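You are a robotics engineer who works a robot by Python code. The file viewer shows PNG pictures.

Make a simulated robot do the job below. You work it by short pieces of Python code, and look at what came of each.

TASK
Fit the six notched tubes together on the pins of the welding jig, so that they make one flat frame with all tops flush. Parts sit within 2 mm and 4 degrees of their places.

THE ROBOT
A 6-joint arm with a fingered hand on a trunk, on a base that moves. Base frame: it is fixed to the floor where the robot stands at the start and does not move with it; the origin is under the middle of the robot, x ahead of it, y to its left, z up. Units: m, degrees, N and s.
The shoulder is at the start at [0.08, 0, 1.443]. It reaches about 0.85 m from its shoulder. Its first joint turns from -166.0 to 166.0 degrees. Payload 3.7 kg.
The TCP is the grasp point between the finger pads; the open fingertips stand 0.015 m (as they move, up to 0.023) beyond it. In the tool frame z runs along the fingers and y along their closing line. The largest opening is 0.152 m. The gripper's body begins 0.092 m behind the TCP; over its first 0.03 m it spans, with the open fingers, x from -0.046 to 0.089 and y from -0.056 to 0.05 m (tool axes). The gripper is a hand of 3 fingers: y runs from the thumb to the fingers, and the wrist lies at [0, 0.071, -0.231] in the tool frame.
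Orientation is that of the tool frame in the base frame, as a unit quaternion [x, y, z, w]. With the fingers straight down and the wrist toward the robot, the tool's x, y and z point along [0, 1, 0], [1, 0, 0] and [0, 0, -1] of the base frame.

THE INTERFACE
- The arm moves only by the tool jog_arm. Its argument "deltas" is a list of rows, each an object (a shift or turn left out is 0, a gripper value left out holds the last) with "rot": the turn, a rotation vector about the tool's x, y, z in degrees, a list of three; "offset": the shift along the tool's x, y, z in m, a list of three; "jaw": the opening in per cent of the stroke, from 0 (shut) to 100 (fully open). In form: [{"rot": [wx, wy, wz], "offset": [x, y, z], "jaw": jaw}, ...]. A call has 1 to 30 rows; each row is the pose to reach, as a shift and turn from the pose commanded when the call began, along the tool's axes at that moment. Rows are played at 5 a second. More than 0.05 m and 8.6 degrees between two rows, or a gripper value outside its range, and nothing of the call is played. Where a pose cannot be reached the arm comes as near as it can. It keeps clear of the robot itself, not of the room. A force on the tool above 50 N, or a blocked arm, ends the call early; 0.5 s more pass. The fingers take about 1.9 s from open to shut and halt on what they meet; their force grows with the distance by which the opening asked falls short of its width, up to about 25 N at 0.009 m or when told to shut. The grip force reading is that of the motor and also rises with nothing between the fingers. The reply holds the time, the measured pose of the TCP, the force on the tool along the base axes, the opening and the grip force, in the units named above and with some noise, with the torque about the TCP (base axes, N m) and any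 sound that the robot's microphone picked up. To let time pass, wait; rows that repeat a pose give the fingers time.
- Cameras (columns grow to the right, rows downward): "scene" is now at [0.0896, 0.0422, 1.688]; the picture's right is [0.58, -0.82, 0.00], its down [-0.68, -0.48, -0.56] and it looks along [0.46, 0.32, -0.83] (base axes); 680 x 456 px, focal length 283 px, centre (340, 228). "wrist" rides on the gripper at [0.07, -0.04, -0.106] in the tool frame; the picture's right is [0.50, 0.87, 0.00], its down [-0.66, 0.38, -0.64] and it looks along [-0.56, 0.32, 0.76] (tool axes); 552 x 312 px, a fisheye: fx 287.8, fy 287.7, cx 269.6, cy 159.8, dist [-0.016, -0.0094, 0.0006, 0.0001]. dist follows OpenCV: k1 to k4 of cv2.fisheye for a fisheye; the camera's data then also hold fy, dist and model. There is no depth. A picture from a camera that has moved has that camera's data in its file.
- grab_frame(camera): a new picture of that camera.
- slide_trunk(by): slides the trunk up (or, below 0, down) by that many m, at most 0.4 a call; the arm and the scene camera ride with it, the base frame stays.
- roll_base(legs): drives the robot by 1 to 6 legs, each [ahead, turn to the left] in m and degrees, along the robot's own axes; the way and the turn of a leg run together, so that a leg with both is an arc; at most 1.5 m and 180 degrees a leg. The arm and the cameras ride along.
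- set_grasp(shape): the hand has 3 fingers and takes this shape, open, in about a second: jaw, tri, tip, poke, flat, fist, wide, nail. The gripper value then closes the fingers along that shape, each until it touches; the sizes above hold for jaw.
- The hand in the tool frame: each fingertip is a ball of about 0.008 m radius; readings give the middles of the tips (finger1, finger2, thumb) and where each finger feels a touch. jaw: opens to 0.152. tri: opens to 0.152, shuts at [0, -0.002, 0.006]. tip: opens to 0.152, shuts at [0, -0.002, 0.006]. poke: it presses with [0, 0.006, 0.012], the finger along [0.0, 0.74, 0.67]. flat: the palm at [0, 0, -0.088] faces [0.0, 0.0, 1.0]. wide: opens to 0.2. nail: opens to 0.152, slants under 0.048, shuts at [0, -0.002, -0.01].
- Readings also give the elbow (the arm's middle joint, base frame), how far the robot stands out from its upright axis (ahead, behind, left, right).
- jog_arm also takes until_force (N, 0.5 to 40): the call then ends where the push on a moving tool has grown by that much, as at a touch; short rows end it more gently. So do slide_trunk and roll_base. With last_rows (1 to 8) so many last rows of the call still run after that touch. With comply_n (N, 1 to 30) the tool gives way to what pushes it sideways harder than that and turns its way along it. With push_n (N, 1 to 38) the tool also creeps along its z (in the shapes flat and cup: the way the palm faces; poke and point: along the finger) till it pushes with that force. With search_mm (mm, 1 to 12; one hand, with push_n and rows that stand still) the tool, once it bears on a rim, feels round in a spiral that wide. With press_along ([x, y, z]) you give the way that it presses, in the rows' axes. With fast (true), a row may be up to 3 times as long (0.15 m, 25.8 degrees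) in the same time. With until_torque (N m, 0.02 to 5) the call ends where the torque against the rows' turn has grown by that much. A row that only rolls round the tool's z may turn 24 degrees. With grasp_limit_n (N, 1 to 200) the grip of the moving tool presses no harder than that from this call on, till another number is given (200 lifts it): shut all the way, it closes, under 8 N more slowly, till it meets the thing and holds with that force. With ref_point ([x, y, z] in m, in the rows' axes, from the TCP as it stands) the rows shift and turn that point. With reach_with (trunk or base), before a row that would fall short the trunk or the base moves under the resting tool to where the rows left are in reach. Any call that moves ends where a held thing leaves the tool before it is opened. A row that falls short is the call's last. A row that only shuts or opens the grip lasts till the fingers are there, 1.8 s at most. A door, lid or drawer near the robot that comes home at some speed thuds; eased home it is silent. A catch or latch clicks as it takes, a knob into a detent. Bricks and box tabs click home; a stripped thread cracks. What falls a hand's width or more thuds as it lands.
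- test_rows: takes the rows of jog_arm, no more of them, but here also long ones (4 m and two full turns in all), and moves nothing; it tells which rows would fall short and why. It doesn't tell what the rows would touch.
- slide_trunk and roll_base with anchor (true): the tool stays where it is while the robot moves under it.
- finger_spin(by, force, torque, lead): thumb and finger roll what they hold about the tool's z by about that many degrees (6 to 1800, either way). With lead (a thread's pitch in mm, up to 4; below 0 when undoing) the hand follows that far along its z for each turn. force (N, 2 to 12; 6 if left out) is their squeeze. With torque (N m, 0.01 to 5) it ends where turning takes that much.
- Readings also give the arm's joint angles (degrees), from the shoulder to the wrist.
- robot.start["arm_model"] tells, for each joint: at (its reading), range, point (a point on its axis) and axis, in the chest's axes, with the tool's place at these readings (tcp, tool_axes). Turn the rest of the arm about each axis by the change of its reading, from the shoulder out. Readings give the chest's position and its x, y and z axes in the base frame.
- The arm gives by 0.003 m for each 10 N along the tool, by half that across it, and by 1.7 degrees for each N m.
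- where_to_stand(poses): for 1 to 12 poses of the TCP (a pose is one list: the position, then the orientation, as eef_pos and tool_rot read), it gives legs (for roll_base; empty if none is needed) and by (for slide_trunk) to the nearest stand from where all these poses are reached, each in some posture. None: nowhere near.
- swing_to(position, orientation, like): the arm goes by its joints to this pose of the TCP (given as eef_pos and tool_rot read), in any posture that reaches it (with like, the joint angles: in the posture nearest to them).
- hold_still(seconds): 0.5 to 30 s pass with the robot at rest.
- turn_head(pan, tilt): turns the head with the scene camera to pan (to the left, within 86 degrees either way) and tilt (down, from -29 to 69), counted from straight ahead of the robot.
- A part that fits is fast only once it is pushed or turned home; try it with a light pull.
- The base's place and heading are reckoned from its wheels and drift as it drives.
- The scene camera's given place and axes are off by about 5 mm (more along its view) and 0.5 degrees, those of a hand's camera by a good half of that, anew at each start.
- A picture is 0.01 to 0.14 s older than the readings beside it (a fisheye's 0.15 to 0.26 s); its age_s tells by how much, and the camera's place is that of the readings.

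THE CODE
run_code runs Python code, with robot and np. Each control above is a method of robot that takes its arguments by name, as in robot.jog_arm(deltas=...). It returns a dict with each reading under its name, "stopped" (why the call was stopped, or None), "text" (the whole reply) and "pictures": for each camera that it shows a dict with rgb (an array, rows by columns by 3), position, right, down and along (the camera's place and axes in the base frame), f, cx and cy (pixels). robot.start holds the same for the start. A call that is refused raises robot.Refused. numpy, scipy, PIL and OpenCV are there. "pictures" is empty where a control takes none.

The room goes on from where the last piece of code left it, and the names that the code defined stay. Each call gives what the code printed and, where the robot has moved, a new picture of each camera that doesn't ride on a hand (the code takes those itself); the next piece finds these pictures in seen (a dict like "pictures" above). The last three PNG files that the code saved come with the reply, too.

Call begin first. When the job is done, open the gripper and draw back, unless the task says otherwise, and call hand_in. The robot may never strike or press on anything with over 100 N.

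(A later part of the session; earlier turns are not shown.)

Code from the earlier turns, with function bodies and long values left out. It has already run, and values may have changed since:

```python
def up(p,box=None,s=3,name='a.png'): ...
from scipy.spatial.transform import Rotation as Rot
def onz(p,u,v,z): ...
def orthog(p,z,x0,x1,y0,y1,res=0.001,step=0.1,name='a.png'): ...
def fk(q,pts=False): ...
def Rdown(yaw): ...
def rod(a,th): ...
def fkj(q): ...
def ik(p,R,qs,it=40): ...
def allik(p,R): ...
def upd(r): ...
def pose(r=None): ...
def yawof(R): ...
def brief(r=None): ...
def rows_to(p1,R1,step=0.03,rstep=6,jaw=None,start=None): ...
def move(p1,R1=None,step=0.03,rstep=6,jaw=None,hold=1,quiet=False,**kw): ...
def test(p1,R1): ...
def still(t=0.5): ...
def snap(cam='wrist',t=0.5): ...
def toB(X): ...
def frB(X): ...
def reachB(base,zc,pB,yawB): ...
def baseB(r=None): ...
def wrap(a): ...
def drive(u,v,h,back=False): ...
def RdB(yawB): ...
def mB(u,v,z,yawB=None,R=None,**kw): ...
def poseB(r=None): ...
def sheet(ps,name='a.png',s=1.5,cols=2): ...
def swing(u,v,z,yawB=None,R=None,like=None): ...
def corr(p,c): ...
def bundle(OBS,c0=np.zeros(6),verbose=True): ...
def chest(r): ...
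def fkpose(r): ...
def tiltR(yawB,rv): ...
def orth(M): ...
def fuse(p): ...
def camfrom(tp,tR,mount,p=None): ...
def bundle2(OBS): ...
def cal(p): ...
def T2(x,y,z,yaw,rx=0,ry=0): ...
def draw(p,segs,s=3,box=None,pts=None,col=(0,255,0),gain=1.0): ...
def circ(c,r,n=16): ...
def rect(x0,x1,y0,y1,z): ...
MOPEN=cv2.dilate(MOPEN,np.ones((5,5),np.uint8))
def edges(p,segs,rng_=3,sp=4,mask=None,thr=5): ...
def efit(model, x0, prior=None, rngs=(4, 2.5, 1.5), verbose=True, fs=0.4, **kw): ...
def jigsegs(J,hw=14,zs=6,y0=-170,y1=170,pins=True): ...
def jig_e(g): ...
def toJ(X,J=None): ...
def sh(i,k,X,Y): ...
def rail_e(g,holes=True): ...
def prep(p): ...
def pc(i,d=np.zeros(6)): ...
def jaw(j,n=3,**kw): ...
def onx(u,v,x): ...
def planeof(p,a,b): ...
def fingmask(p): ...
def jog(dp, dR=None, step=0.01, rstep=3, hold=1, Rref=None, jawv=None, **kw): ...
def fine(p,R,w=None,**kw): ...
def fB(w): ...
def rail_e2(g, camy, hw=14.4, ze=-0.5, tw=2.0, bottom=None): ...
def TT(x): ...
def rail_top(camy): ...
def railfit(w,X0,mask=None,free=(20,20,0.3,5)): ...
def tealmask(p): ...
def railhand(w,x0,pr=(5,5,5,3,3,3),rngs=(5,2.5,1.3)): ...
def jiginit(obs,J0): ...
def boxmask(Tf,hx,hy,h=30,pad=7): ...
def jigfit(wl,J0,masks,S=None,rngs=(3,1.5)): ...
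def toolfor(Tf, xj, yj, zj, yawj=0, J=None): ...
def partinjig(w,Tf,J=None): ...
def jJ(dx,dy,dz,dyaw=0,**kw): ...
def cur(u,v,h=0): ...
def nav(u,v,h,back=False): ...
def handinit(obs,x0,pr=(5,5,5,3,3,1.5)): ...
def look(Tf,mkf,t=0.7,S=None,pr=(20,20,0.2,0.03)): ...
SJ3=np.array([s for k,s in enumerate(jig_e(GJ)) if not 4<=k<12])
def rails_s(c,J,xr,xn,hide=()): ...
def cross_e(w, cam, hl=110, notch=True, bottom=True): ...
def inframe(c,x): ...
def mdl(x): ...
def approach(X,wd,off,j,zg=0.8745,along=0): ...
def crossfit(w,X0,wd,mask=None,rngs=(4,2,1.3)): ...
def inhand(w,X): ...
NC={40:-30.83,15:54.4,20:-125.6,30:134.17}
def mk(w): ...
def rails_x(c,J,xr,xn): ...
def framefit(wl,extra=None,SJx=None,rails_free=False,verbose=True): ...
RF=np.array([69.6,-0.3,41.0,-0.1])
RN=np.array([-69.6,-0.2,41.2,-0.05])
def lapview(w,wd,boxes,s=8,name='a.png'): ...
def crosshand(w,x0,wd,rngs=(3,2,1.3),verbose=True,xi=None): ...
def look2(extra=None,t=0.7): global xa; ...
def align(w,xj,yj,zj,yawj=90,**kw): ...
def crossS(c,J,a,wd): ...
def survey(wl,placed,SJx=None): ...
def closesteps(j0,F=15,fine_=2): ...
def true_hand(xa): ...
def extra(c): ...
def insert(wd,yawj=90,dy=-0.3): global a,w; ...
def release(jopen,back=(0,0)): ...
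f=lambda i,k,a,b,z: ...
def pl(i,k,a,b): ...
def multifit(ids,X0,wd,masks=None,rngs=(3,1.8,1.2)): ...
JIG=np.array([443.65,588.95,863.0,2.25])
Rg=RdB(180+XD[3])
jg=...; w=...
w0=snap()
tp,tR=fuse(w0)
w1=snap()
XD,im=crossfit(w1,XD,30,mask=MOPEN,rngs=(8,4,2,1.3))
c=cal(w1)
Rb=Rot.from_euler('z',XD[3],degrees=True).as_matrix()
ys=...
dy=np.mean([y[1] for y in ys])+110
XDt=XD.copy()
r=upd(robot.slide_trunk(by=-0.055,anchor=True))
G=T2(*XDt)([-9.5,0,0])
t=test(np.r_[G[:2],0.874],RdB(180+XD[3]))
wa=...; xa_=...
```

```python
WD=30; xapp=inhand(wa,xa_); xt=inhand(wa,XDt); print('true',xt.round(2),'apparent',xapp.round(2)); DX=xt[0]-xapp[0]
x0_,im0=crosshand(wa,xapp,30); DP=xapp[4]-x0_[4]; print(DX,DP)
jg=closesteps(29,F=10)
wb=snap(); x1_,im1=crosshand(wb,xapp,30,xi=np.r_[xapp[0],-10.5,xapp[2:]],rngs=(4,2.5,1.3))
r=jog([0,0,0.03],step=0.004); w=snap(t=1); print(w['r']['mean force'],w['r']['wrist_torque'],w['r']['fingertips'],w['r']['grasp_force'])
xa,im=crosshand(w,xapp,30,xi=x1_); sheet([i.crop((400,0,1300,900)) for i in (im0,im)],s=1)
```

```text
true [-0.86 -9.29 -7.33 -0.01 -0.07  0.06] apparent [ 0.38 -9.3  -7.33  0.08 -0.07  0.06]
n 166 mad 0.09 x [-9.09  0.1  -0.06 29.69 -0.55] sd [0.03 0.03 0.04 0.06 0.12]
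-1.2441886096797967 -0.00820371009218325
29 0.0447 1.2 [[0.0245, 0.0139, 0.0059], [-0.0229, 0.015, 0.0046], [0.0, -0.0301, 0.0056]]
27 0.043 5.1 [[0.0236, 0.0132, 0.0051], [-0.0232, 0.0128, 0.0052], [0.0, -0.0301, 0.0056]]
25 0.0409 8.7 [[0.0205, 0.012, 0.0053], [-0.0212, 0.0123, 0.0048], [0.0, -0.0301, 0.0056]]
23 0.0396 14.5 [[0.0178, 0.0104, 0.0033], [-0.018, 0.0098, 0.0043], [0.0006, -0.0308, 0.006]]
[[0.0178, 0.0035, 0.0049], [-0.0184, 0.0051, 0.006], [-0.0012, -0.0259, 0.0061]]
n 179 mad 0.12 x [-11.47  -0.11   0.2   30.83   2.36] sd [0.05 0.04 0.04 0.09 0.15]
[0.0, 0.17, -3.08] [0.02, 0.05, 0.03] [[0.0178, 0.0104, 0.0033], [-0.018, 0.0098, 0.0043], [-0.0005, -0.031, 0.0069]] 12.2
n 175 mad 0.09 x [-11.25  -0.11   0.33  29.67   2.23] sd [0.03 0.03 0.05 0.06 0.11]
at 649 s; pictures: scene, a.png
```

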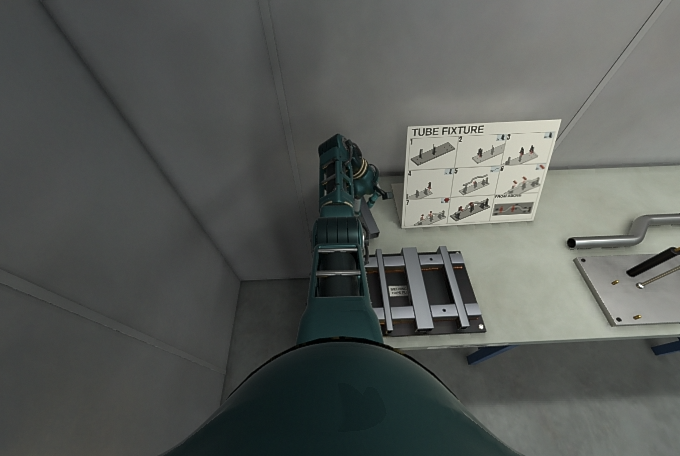

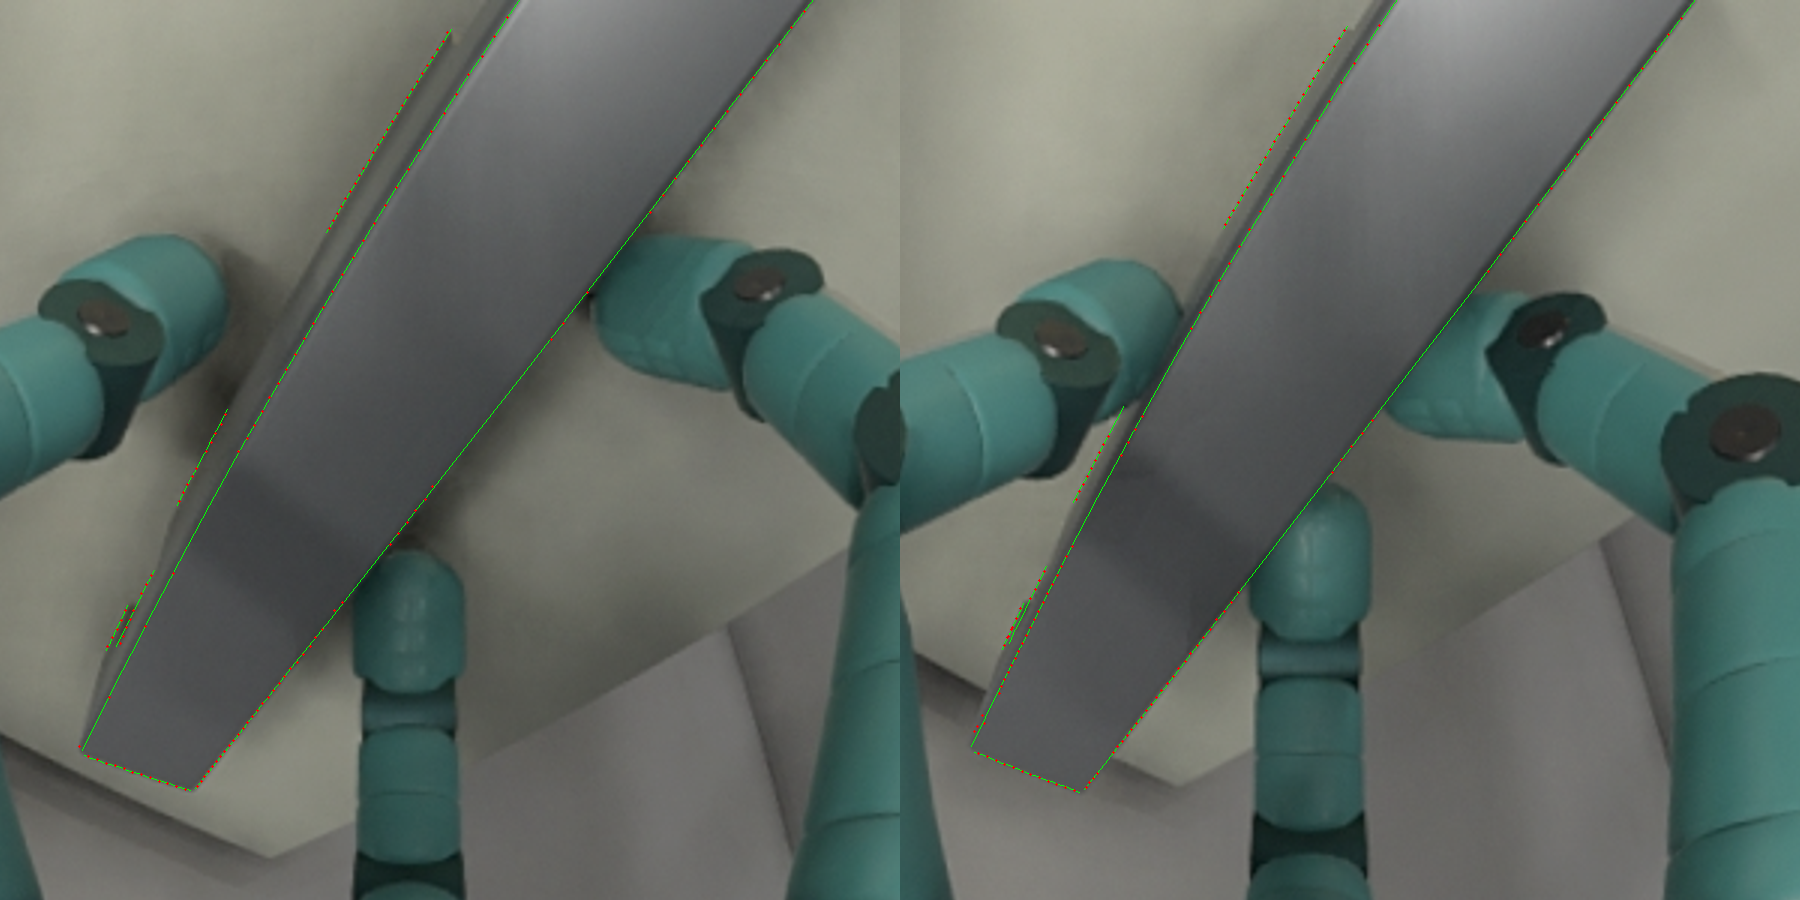

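```python
r=upd(robot.slide_trunk(by=0.143)); brief(r)
p_,R_=toolfor(TT(true_hand(xa)),0,NC[30]-0.3,95,yawj=-90)
t=test(frB([0.56,0.71,0.975]),RdB(100)); print(t[:100])
mB(0.56,0.71,0.975,100,step=0.012,rstep=2)
t=test(p_,R_); print(t[:300])
if t.startswith('every row'):
    move(p_,R_,step=0.01,rstep=2); w2,a=look2(extra); print(w2['Jw'])
    p_,R_=toolfor(TT(true_hand(xa)),0,NC[30]-0.3,77,yawj=-90); fine(p_,R_,w2,step=0.004); w,a=look2(extra); print(w['Jw'])
```

```text
p [0.5288 0.833  1.0473] yaw 119.1 z [ 0.001  0.002 -1.   ] F [0.0, -0.3, -4.2] T [0.02, 0.02, 0.0] gap 0.0398 gf 12.3 q [-1.6, 52.9, 0.0, 40.8, -38.6, -83.2, -104.0] stop None
every row is in reach
fingertips at the last pose, as now bent (base frame): [[0.367, 0.819, 0.972],
p [0.3888 0.8172 0.9754] yaw 113.0 z [-0.003 -0.005 -1.   ] F [-0.1, 0.6, -2.5] T [0.03, 0.04, 0.01] gap 0.0395 gf 13.3 q [-4.3, 22.8, 0.0, 82.2, -40.3, -97.5, -104.6] stop None
every row is in reach
fingertips at the last pose, as now bent (base frame): [[0.244, 0.817, 0.947], [0.277, 0.826, 0.946], [0.271, 0.782, 0.944]]
p [0.2635 0.8124 0.9509] yaw 105.1 z [ 0.01  -0.031 -0.999] F [0.3, -0.4, -3.3] T [0.05, 0.0, 0.01] gap 0.0395 gf 13.3 q [-11.2, 3.6, 0.0, 103.6, -44.1, -108.3, -95.5] stop None
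  part [  0.4  127.6   96.75 -90.13  -0.4    0.27] by arm [  0.13 132.38  95.34 -90.23] hand [-11.53  -0.21  -0.33   2.18] Fj [ 0.2  0.  -3.2] Tj [ 0.07 -0.01  0.  ]
[442.97936815 593.7096855  861.58719774   2.15424516]
  part [ -1.08 134.65  78.03 -89.59   0.05  -0.18] by arm [ -1.27 134.39  76.47 -89.7 ] hand [-11.53  -0.19  -0.35   2.17] Fj [-0.3  0.1 -3.6] Tj [0.02 0.   0.  ]
[443.21454779 588.67352393 861.43834685   2.1416894 ]
at 660 s; pictures: scene, a.png
```

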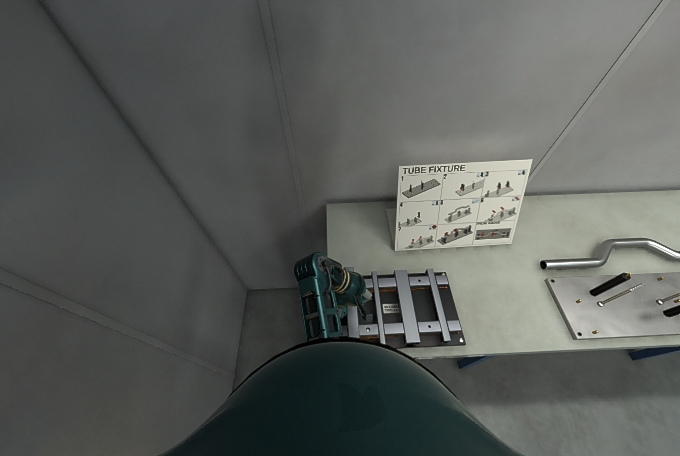

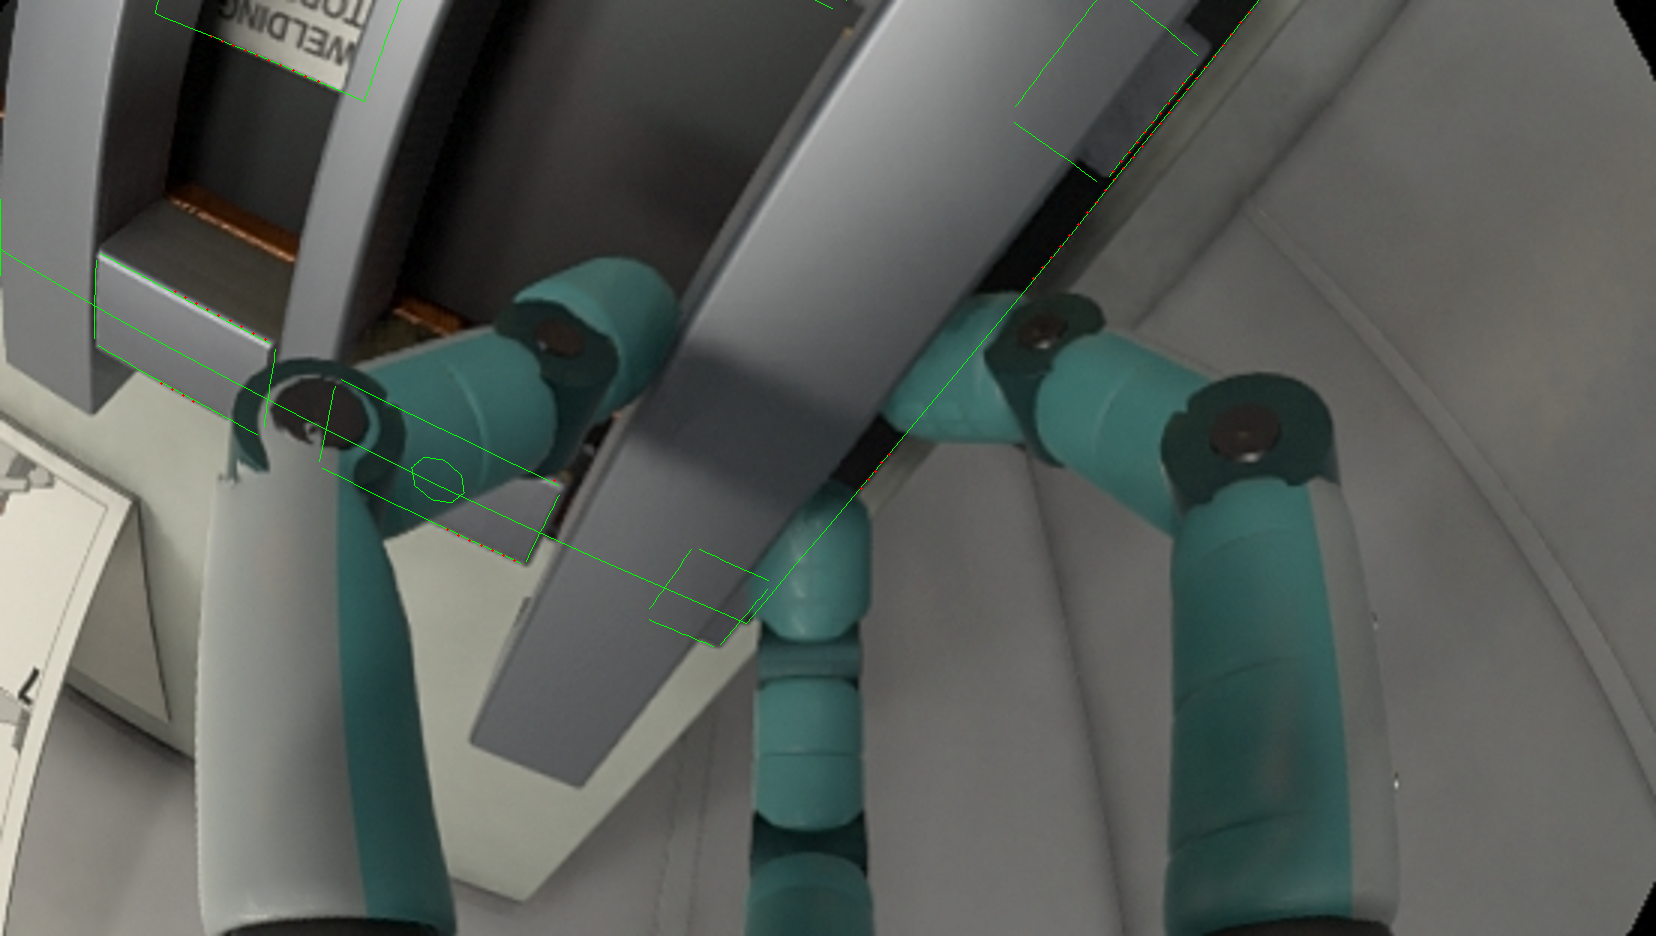

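```python
framefit_full=framefit
def framefit(wl,extra=None,verbose=True):
    for w in wl: prep(w)
    cs=[cal(w) for w in wl]; ms=[mk(w)|extra(c) for w,c in zip(wl,cs)]
    def m(x):
        J=np.r_[x,JIG[2:]]; return [(c,np.r_[T2(*J)(SJ3),rails_x(c,J,RF,RN)],k) for c,k in zip(cs,ms)]
    x,E=efit(m,JIG[:2],[1,1],rngs=(2.5,1.5),verbose=verbose)
    return np.r_[x,JIG[2:]],[draw(c,S,s=3,pts=e[:,2:4],gain=1.2) for (c,S,k),e in zip(m(x),E)]
w['Jw'],_=framefit([w],extra); print(partinjig(w,TT(true_hand(xa)),w['Jw']))
insert(30,yawj=-90)
```

```text
n 72 mad 0.17 x [441.86 588.03] sd [0.17 0.06]
[  0.56 135.24  76.47 -89.7    0.05  -0.18]
  part [  1.18 134.05  71.83 -90.27  -0.06  -0.07] by arm [ -0.08 133.09  71.83 -90.27] hand [-11.53  -0.2   -0.35   2.17] Fj [-0.  -0.1 -3. ] Tj [ 0.02 -0.01  0.02]
  part [  0.34 134.14  59.15 -90.25  -0.51  -0.13] by arm [ -0.89 133.28  59.15 -90.25] hand [-11.62  -0.21  -0.83   2.18] Fj [-0.6  0.3 -2.8] Tj [0.02 0.01 0.  ]
None
  part [ -0.42 134.35  50.23 -90.14  -0.27  -0.17] by arm [ -1.99 133.46  50.23 -90.14] hand [-11.67  -0.1   -0.56   2.11] Fj [ 0.1  0.3 -3.2] Tj [0.02 0.04 0.03]
at 668 s; pictures: scene, a.png
```

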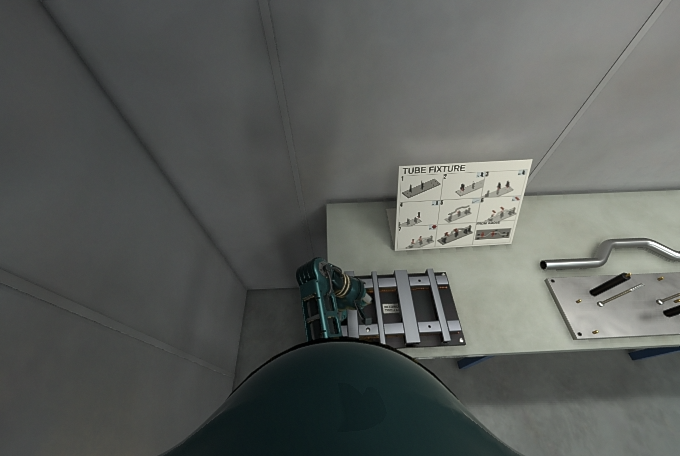

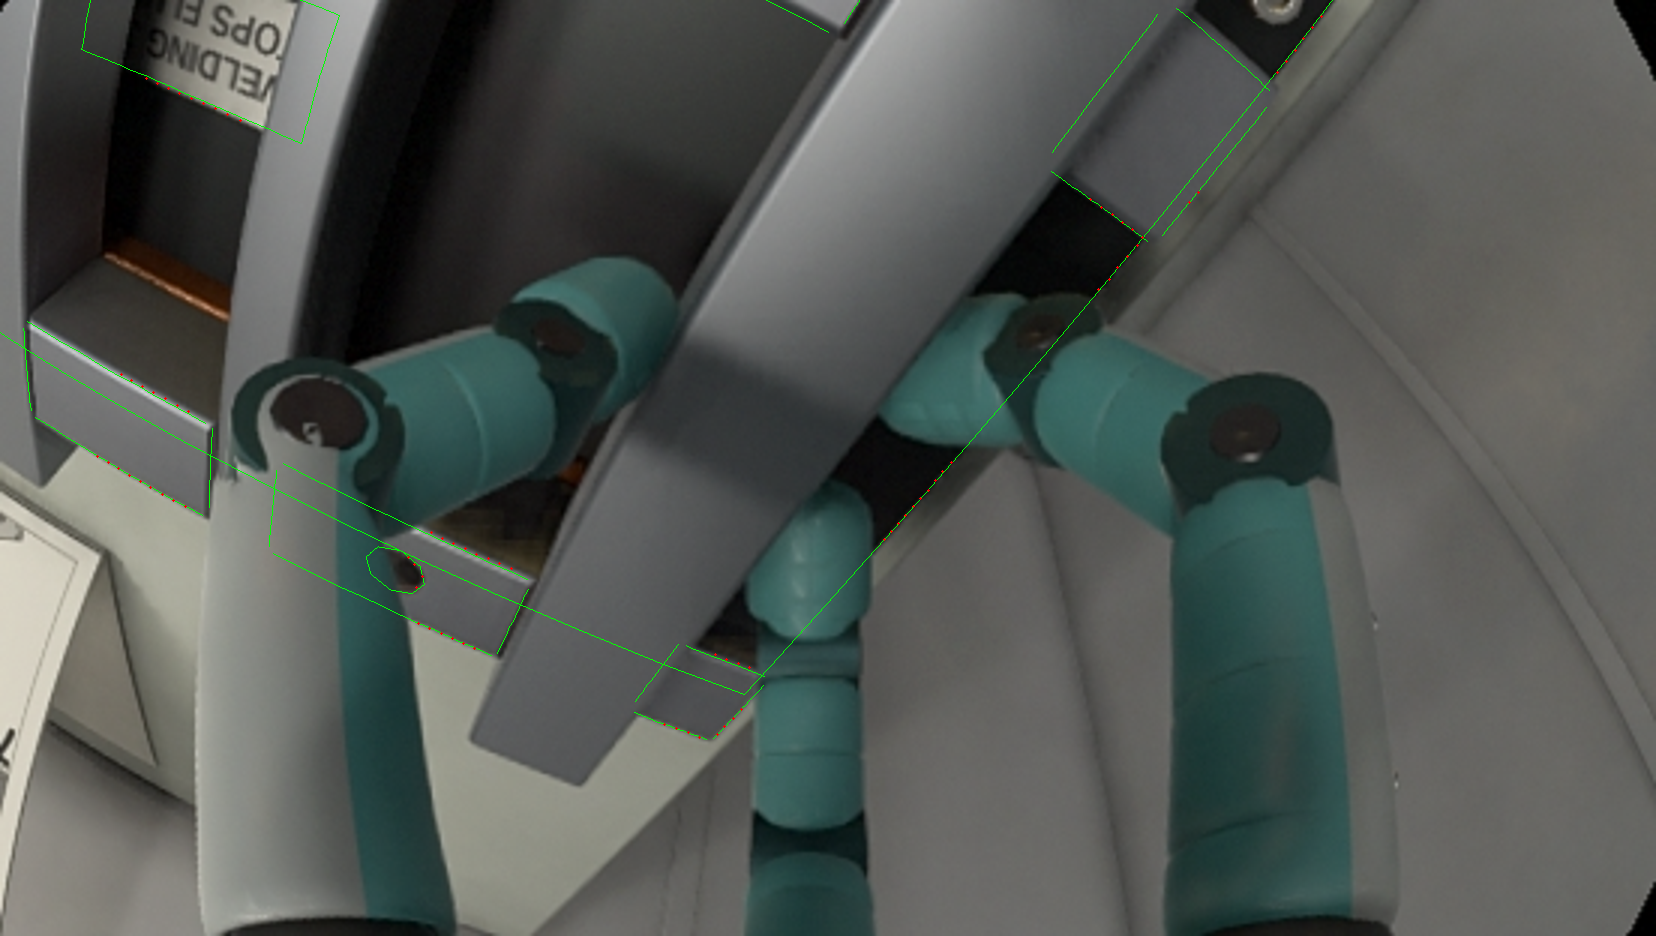

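```python
r=jJ(0,0,-13,step=0.0008,until_force=6); print(r['stopped']); w,a=look2(extra)
if a[2]<43:
    release(38,(0,-1.5)); PLACED=[40,15,20,30]
    L=[]
    for u,v,z,y in [(0.40,0.70,0.99,115),(0.40,0.60,1.0,105),(0.42,0.50,0.99,100),(0.44,0.42,0.98,120),(0.47,0.55,1.02,135),(0.36,0.54,0.97,90)]:
        t=test(frB([u,v,z]),RdB(y))
        if t.startswith('every row'):
            mB(u,v,z,y,step=0.02); L.append(snap())
        else: print(t[:200])
    X,ims=survey(L,PLACED); sheet(L,name='a.png'); sheet(ims,s=1,name='b.png')
```

```text
stopped in row 16: the force on the tool changed by as much as was asked; the commanded pose now lies on the row's line, as far along as the tool got
  part [ -1.01 134.74  41.15 -90.2    0.21  -1.1 ] by arm [ -1.83 134.3   41.15 -90.2 ] hand [-11.46  -0.22  -0.16   1.26] Fj [-0.   0.8 -1.2] Tj [-0.06  0.02  0.02]
p [0.2618 0.8119 0.8953] yaw 105.1 z [ 0.015 -0.036 -0.999] F [-0.1, 0.0, -0.4] T [0.0, -0.02, -0.03] gap 0.0564 gf 0.0 q [-11.7, 2.6, 0.0, 92.8, -42.5, -99.8, -86.6] stop None
None
p [0.2619 0.8112 0.9485] yaw 105.1 z [ 0.017 -0.038 -0.999] F [0.1, 0.4, 0.6] T [-0.01, 0.04, -0.01] gap 0.0567 gf 0.1 q [-11.5, 3.0, 0.0, 103.7, -44.4, -107.9, -94.9] stop None
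p [0.2341 0.7682 0.9886] yaw 127.9 z [-0.001  0.002 -1.   ] F [-0.2, 0.1, -1.0] T [0.03, -0.04, 0.0] gap 0.1508 gf 0.0 q [-2.7, -6.0, 0.0, 123.7, -36.7, -97.8, -124.5] stop None
p [0.2564 0.6752 1.0019] yaw 117.5 z [-0.001  0.004 -1.   ] F [-0.2, 0.1, 0.2] T [-0.03, 0.0, 0.02] gap 0.1508 gf 0.1 q [17.2, -1.0, 0.0, 121.2, -33.0, -95.1, -132.9] stop None
p [0.2993 0.5808 0.9906] yaw 113.0 z [ 0.004 -0.001 -1.   ] F [-0.5, -0.8, 1.1] T [0.01, 0.03, 0.0] gap 0.1508 gf 0.0 q [32.0, 8.7, 0.0, 106.5, -28.4, -85.9, -138.0] stop None
p [0.3373 0.5056 0.9779] yaw 132.3 z [-0.008  0.003 -1.   ] F [0.5, -0.6, -0.5] T [-0.02, 0.02, 0.04] gap 0.1508 gf 0.0 q [43.4, 17.5, 0.0, 91.5, -11.3, -71.1, -163.5] stop None
p [0.3336 0.6408 1.0233] yaw 148.2 z [ 0.    -0.004 -1.   ] F [-0.2, 0.0, 0.1] T [-0.04, -0.02, 0.03] gap 0.1508 gf 0.0 q [26.7, 9.5, 0.0, 112.7, -11.4, -83.6, -165.2] stop None
p [0.232  0.6073 0.9694] yaw 102.6 z [ 0.002  0.    -1.   ] F [0.3, -0.5, 0.0] T [0.01, 0.0, -0.01] gap 0.1508 gf 0.1 q [30.0, -2.2, 0.0, 114.9, -33.6, -89.8, -127.2] stop None
jig [443.26 587.68 862.22   2.21]
far [69.82  0.51 40.39  0.06]
near [-70.3   -0.18  41.71  -0.07]
40 [ -0.68 -30.3   40.44  89.76  -0.1 ] notch at -30.83
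15 [-0.86 54.24 41.13 90.02  0.28] notch at 54.4
20 [  -0.81 -124.81   40.97   90.06   -0.17] notch at -125.6
30 [ -0.2  133.83  40.42  89.84  -0.02] notch at 134.17
at 693 s; pictures: scene, a.png, b.png
```

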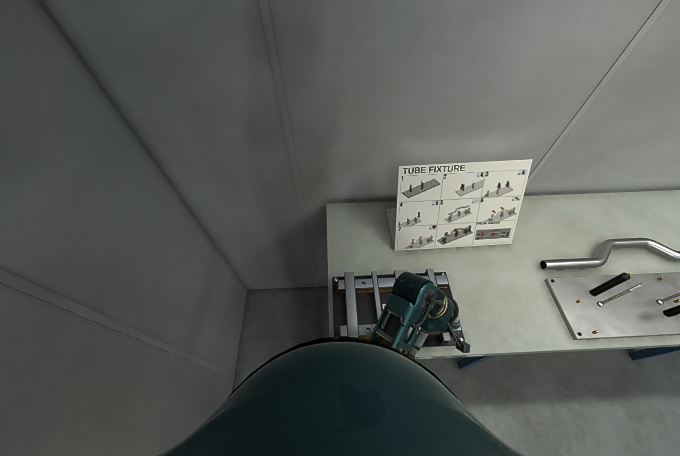

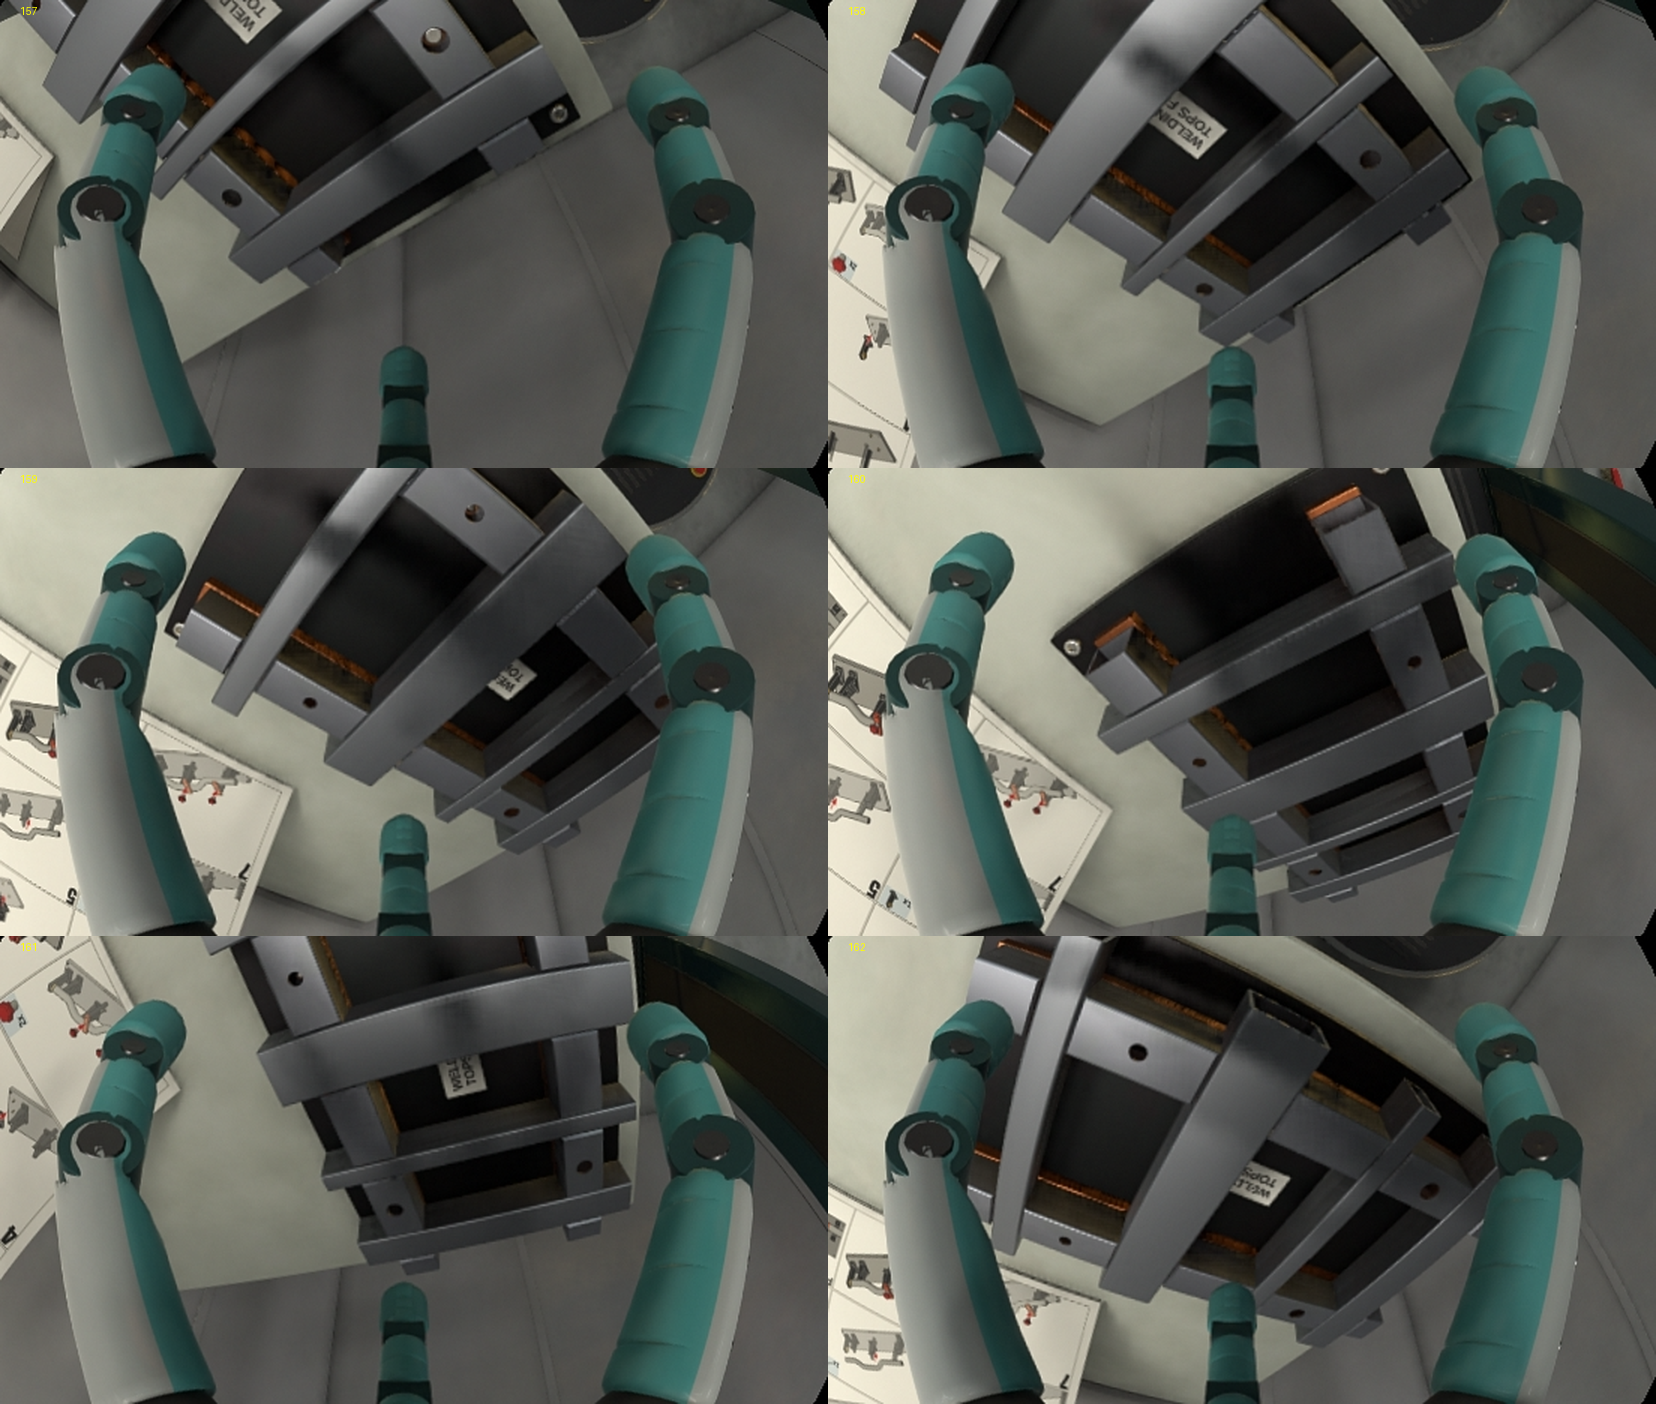

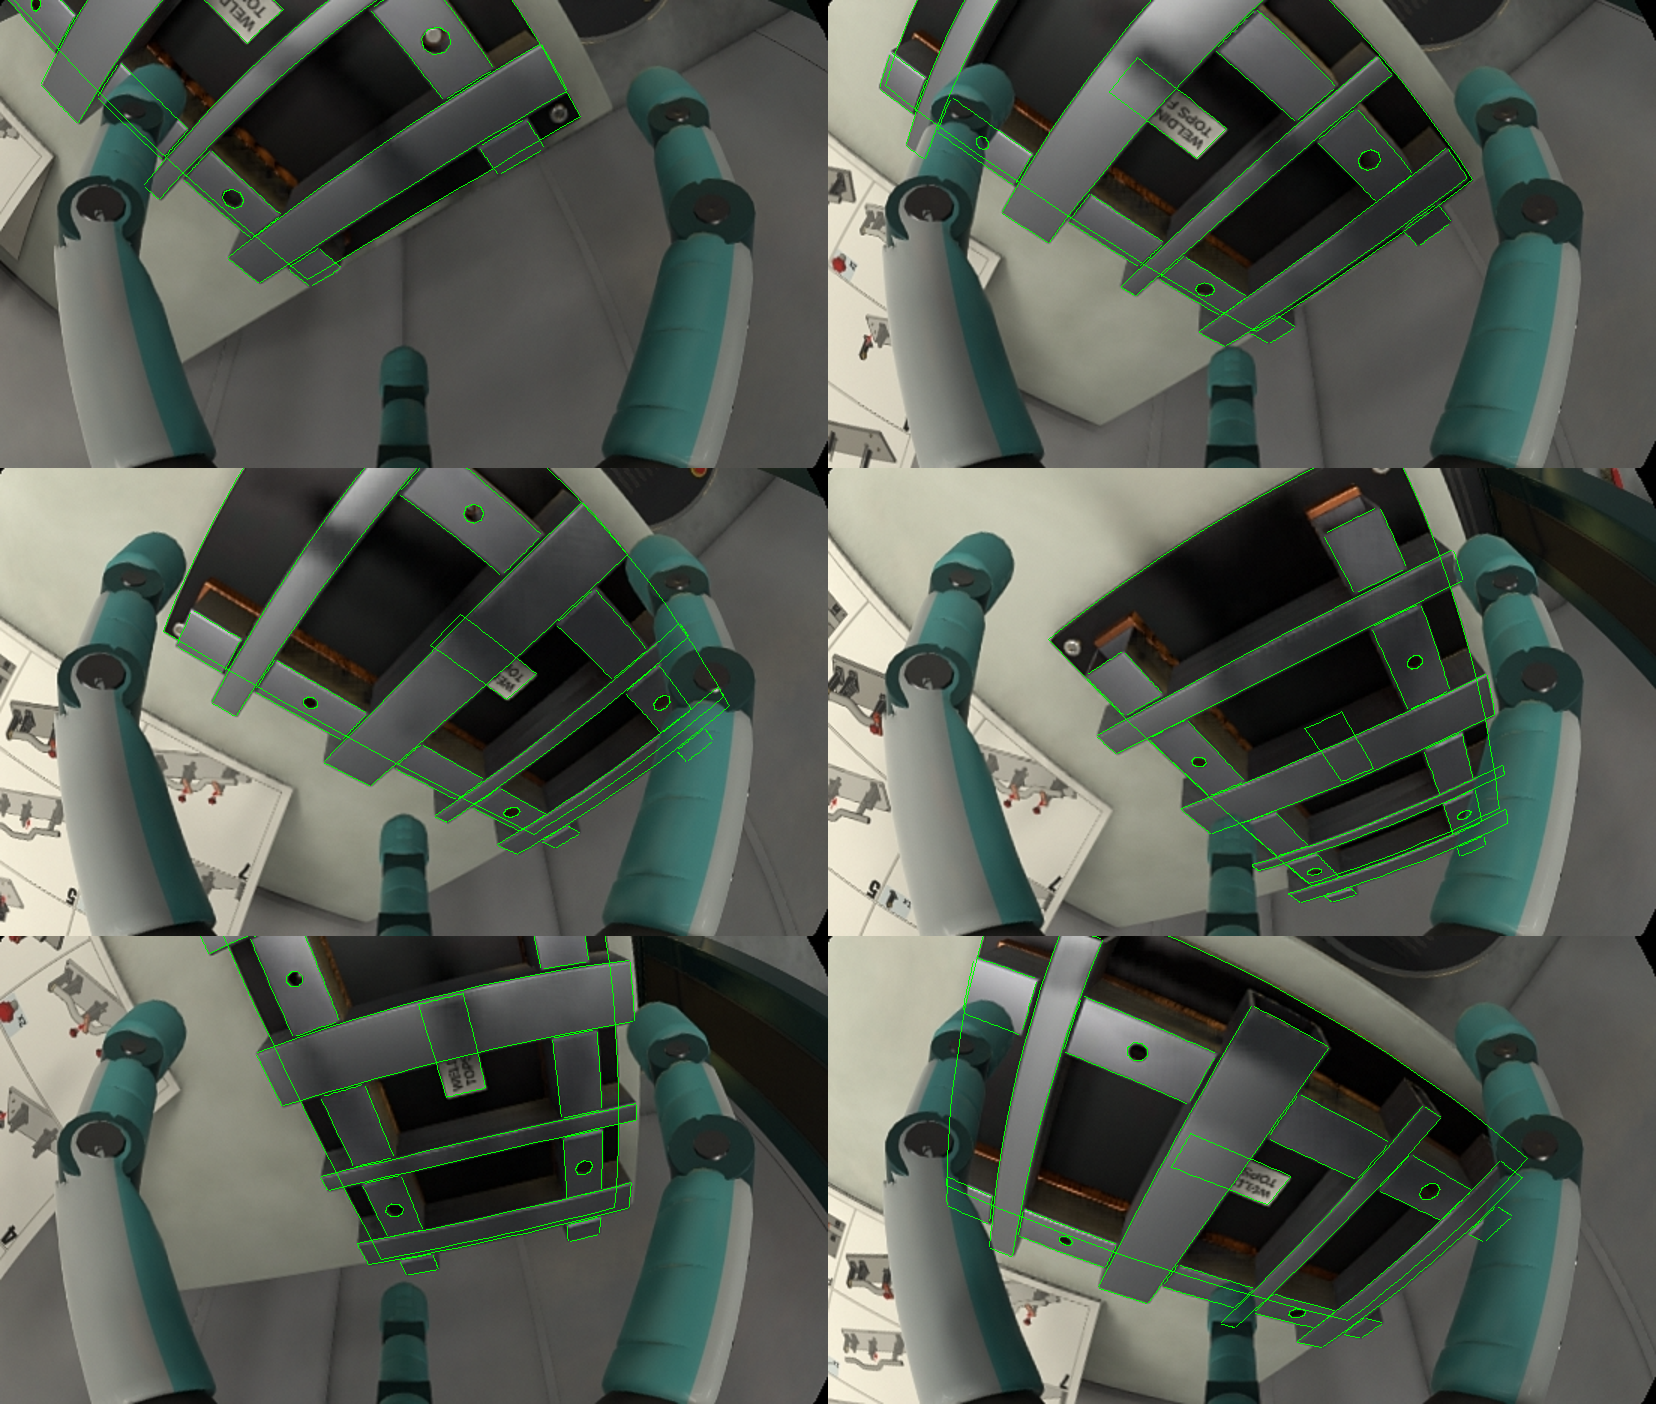

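```python
print(test(frB([0.42,0.50,1.06]),RdB(125)))
print(test(frB([0.40,0.33,1.09]),RdB(125)))
```

```text
every row is in reach
fingertips at the last pose, as now bent (base frame): [[0.22, 0.555, 1.053], [0.318, 0.664, 1.053], [0.362, 0.525, 1.053]]
would fall short: row 6, 7 (row 6: joint 6 at its end (1 is at the shoulder); short by 0.012 m and 2.0 degrees; no clear posture reaches the last pose from here; it does with the base 0.1 m ahead and 0.0 to the left; with reach_with the robot looks for a place from which the rows are in reach)
fingertips at the last pose, as now bent (base frame): [[0.239, 0.385, 1.083], [0.336, 0.493, 1.083], [0.381, 0.355, 1.083]]
at 693 s; pictures: scene
```

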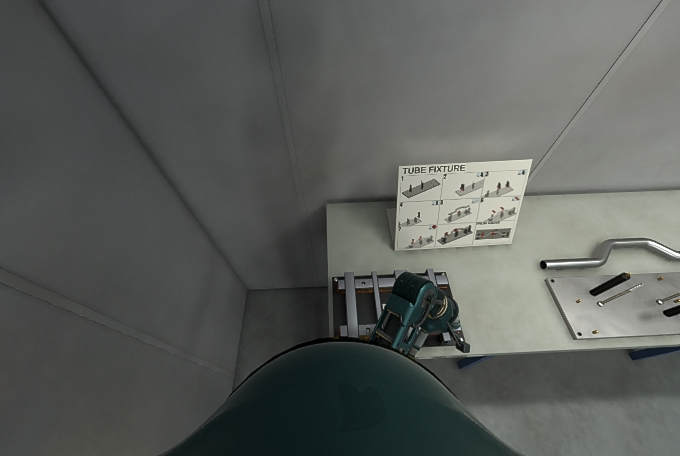

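```python
r=mB(0.42,0.50,1.06,125)
print(brief(r) if r is not None else None)
for c in [(0.46,0.33,1.07,125),(0.46,0.30,1.05,110),(0.48,0.30,1.05,125),(0.45,0.28,1.04,100),(0.48,0.25,1.05,110)]:
    print(c, test(frB(list(c[:3])),RdB(c[3])).split('\n')[0])
```

```text
p [0.3    0.5835 1.0588] yaw 138.2 z [ 0.001 -0.002 -1.   ] F [-0.6, -0.3, -0.7] T [0.01, 0.03, 0.0] gap 0.1508 gf 0.1 q [36.4, 11.2, 0.0, 119.4, -11.4, -91.9, -166.4] stop None
p [0.3    0.5835 1.0588] yaw 138.2 z [ 0.001 -0.002 -1.   ] F [-0.6, -0.3, -0.7] T [0.01, 0.03, 0.0] gap 0.1508 gf 0.1 q [36.4, 11.2, 0.0, 119.4, -11.4, -91.9, -166.4] stop None
None
(0.46, 0.33, 1.07, 125) would fall short: row 4, 5 (row 4: joint 6 at its end (1 is at the shoulder); short by 0.036 m and 0.0 degrees; no clear posture reaches the last pose from here; it does with the base -0.1 m ahead and 0.0 to the left and the trunk moved by -0.15; it does with the tool turned by [-20.0, -22.0, 0.0] degrees about the base axes; with reach_with the robot looks for a place from which the rows are in reach)
(0.46, 0.3, 1.05, 110) every row is in reach
(0.48, 0.3, 1.05, 125) would fall short: row 5, 6 (row 5: joint 6 at its end (1 is at the shoulder); short by 0.036 m and 1.0 degrees; no clear posture reaches the last pose from here; it does with the base 0.2 m ahead and 0.0 to the left; it does with the tool turned by [-20.0, -22.0, 0.0] degrees about the base axes; with reach_with the robot looks for a place from which the rows are in reach)
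(0.45, 0.28, 1.04, 100) every row is in reach
(0.48, 0.25, 1.05, 110) every row is in reach
at 695 s; pictures: scene
```

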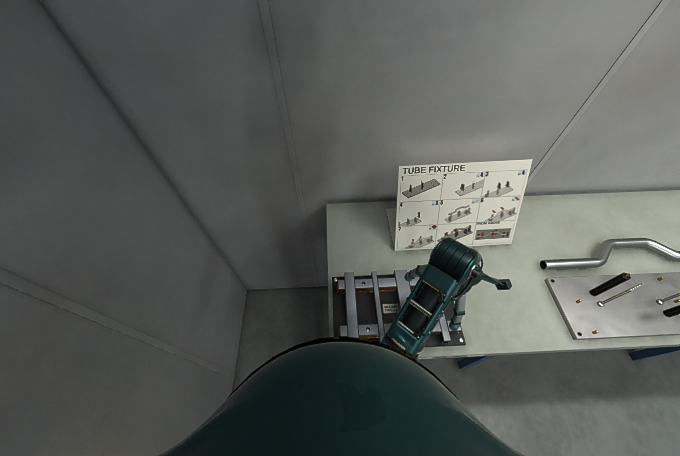

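```python
r=mB(0.45,0.28,1.04,100)
s=snap('scene'); up(s,(315,250,485,365),s=6,name='final.png')
w=snap('wrist'); up(w,None,s=2,name='finalw.png')
```

```text
p [0.3762 0.3717 1.0399] yaw 112.5 z [-0.003  0.004 -1.   ] F [-0.9, 0.3, 0.3] T [0.01, 0.0, 0.01] gap 0.1508 gf 0.1 q [51.7, 41.1, 0.0, 63.5, -18.8, -69.5, -150.7] stop None
at 698 s; pictures: scene, final.png, finalw.png
```

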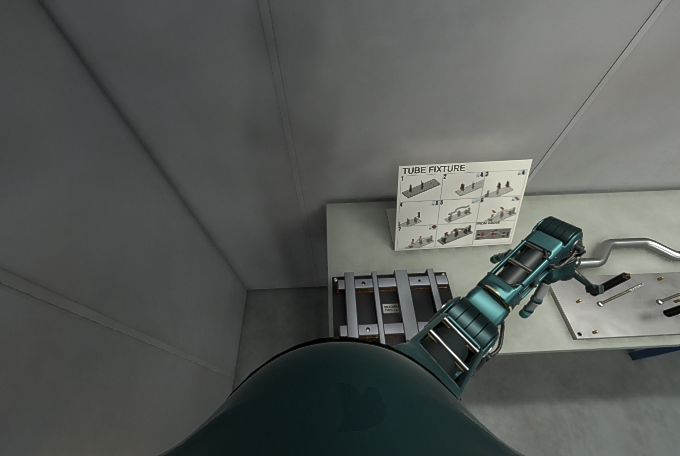

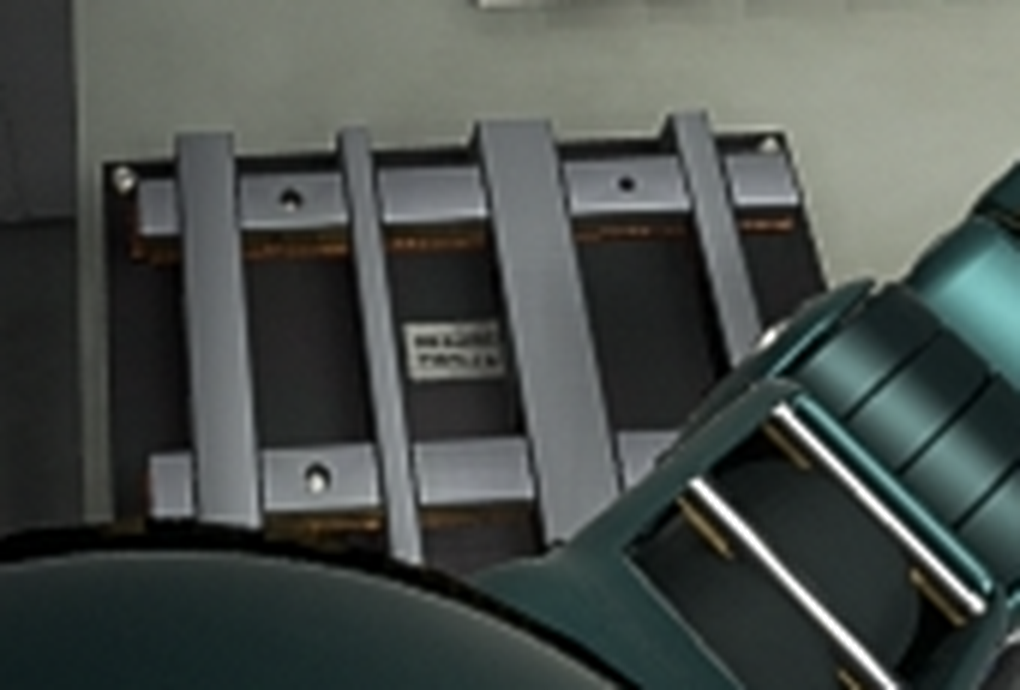

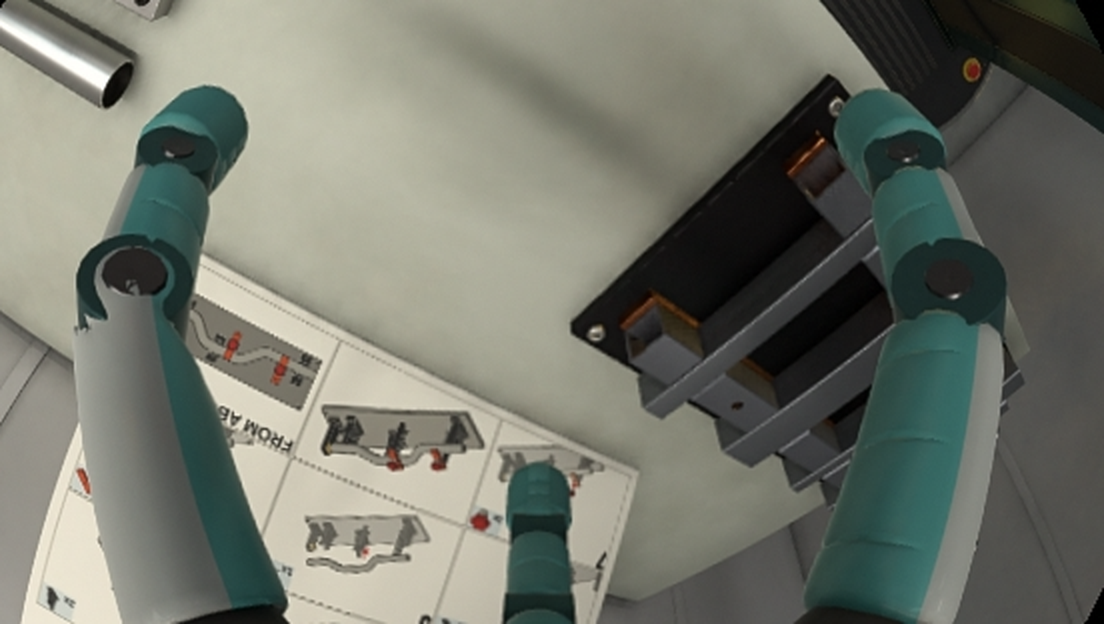

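Request:
hand_in()

```text
Handed in.
```

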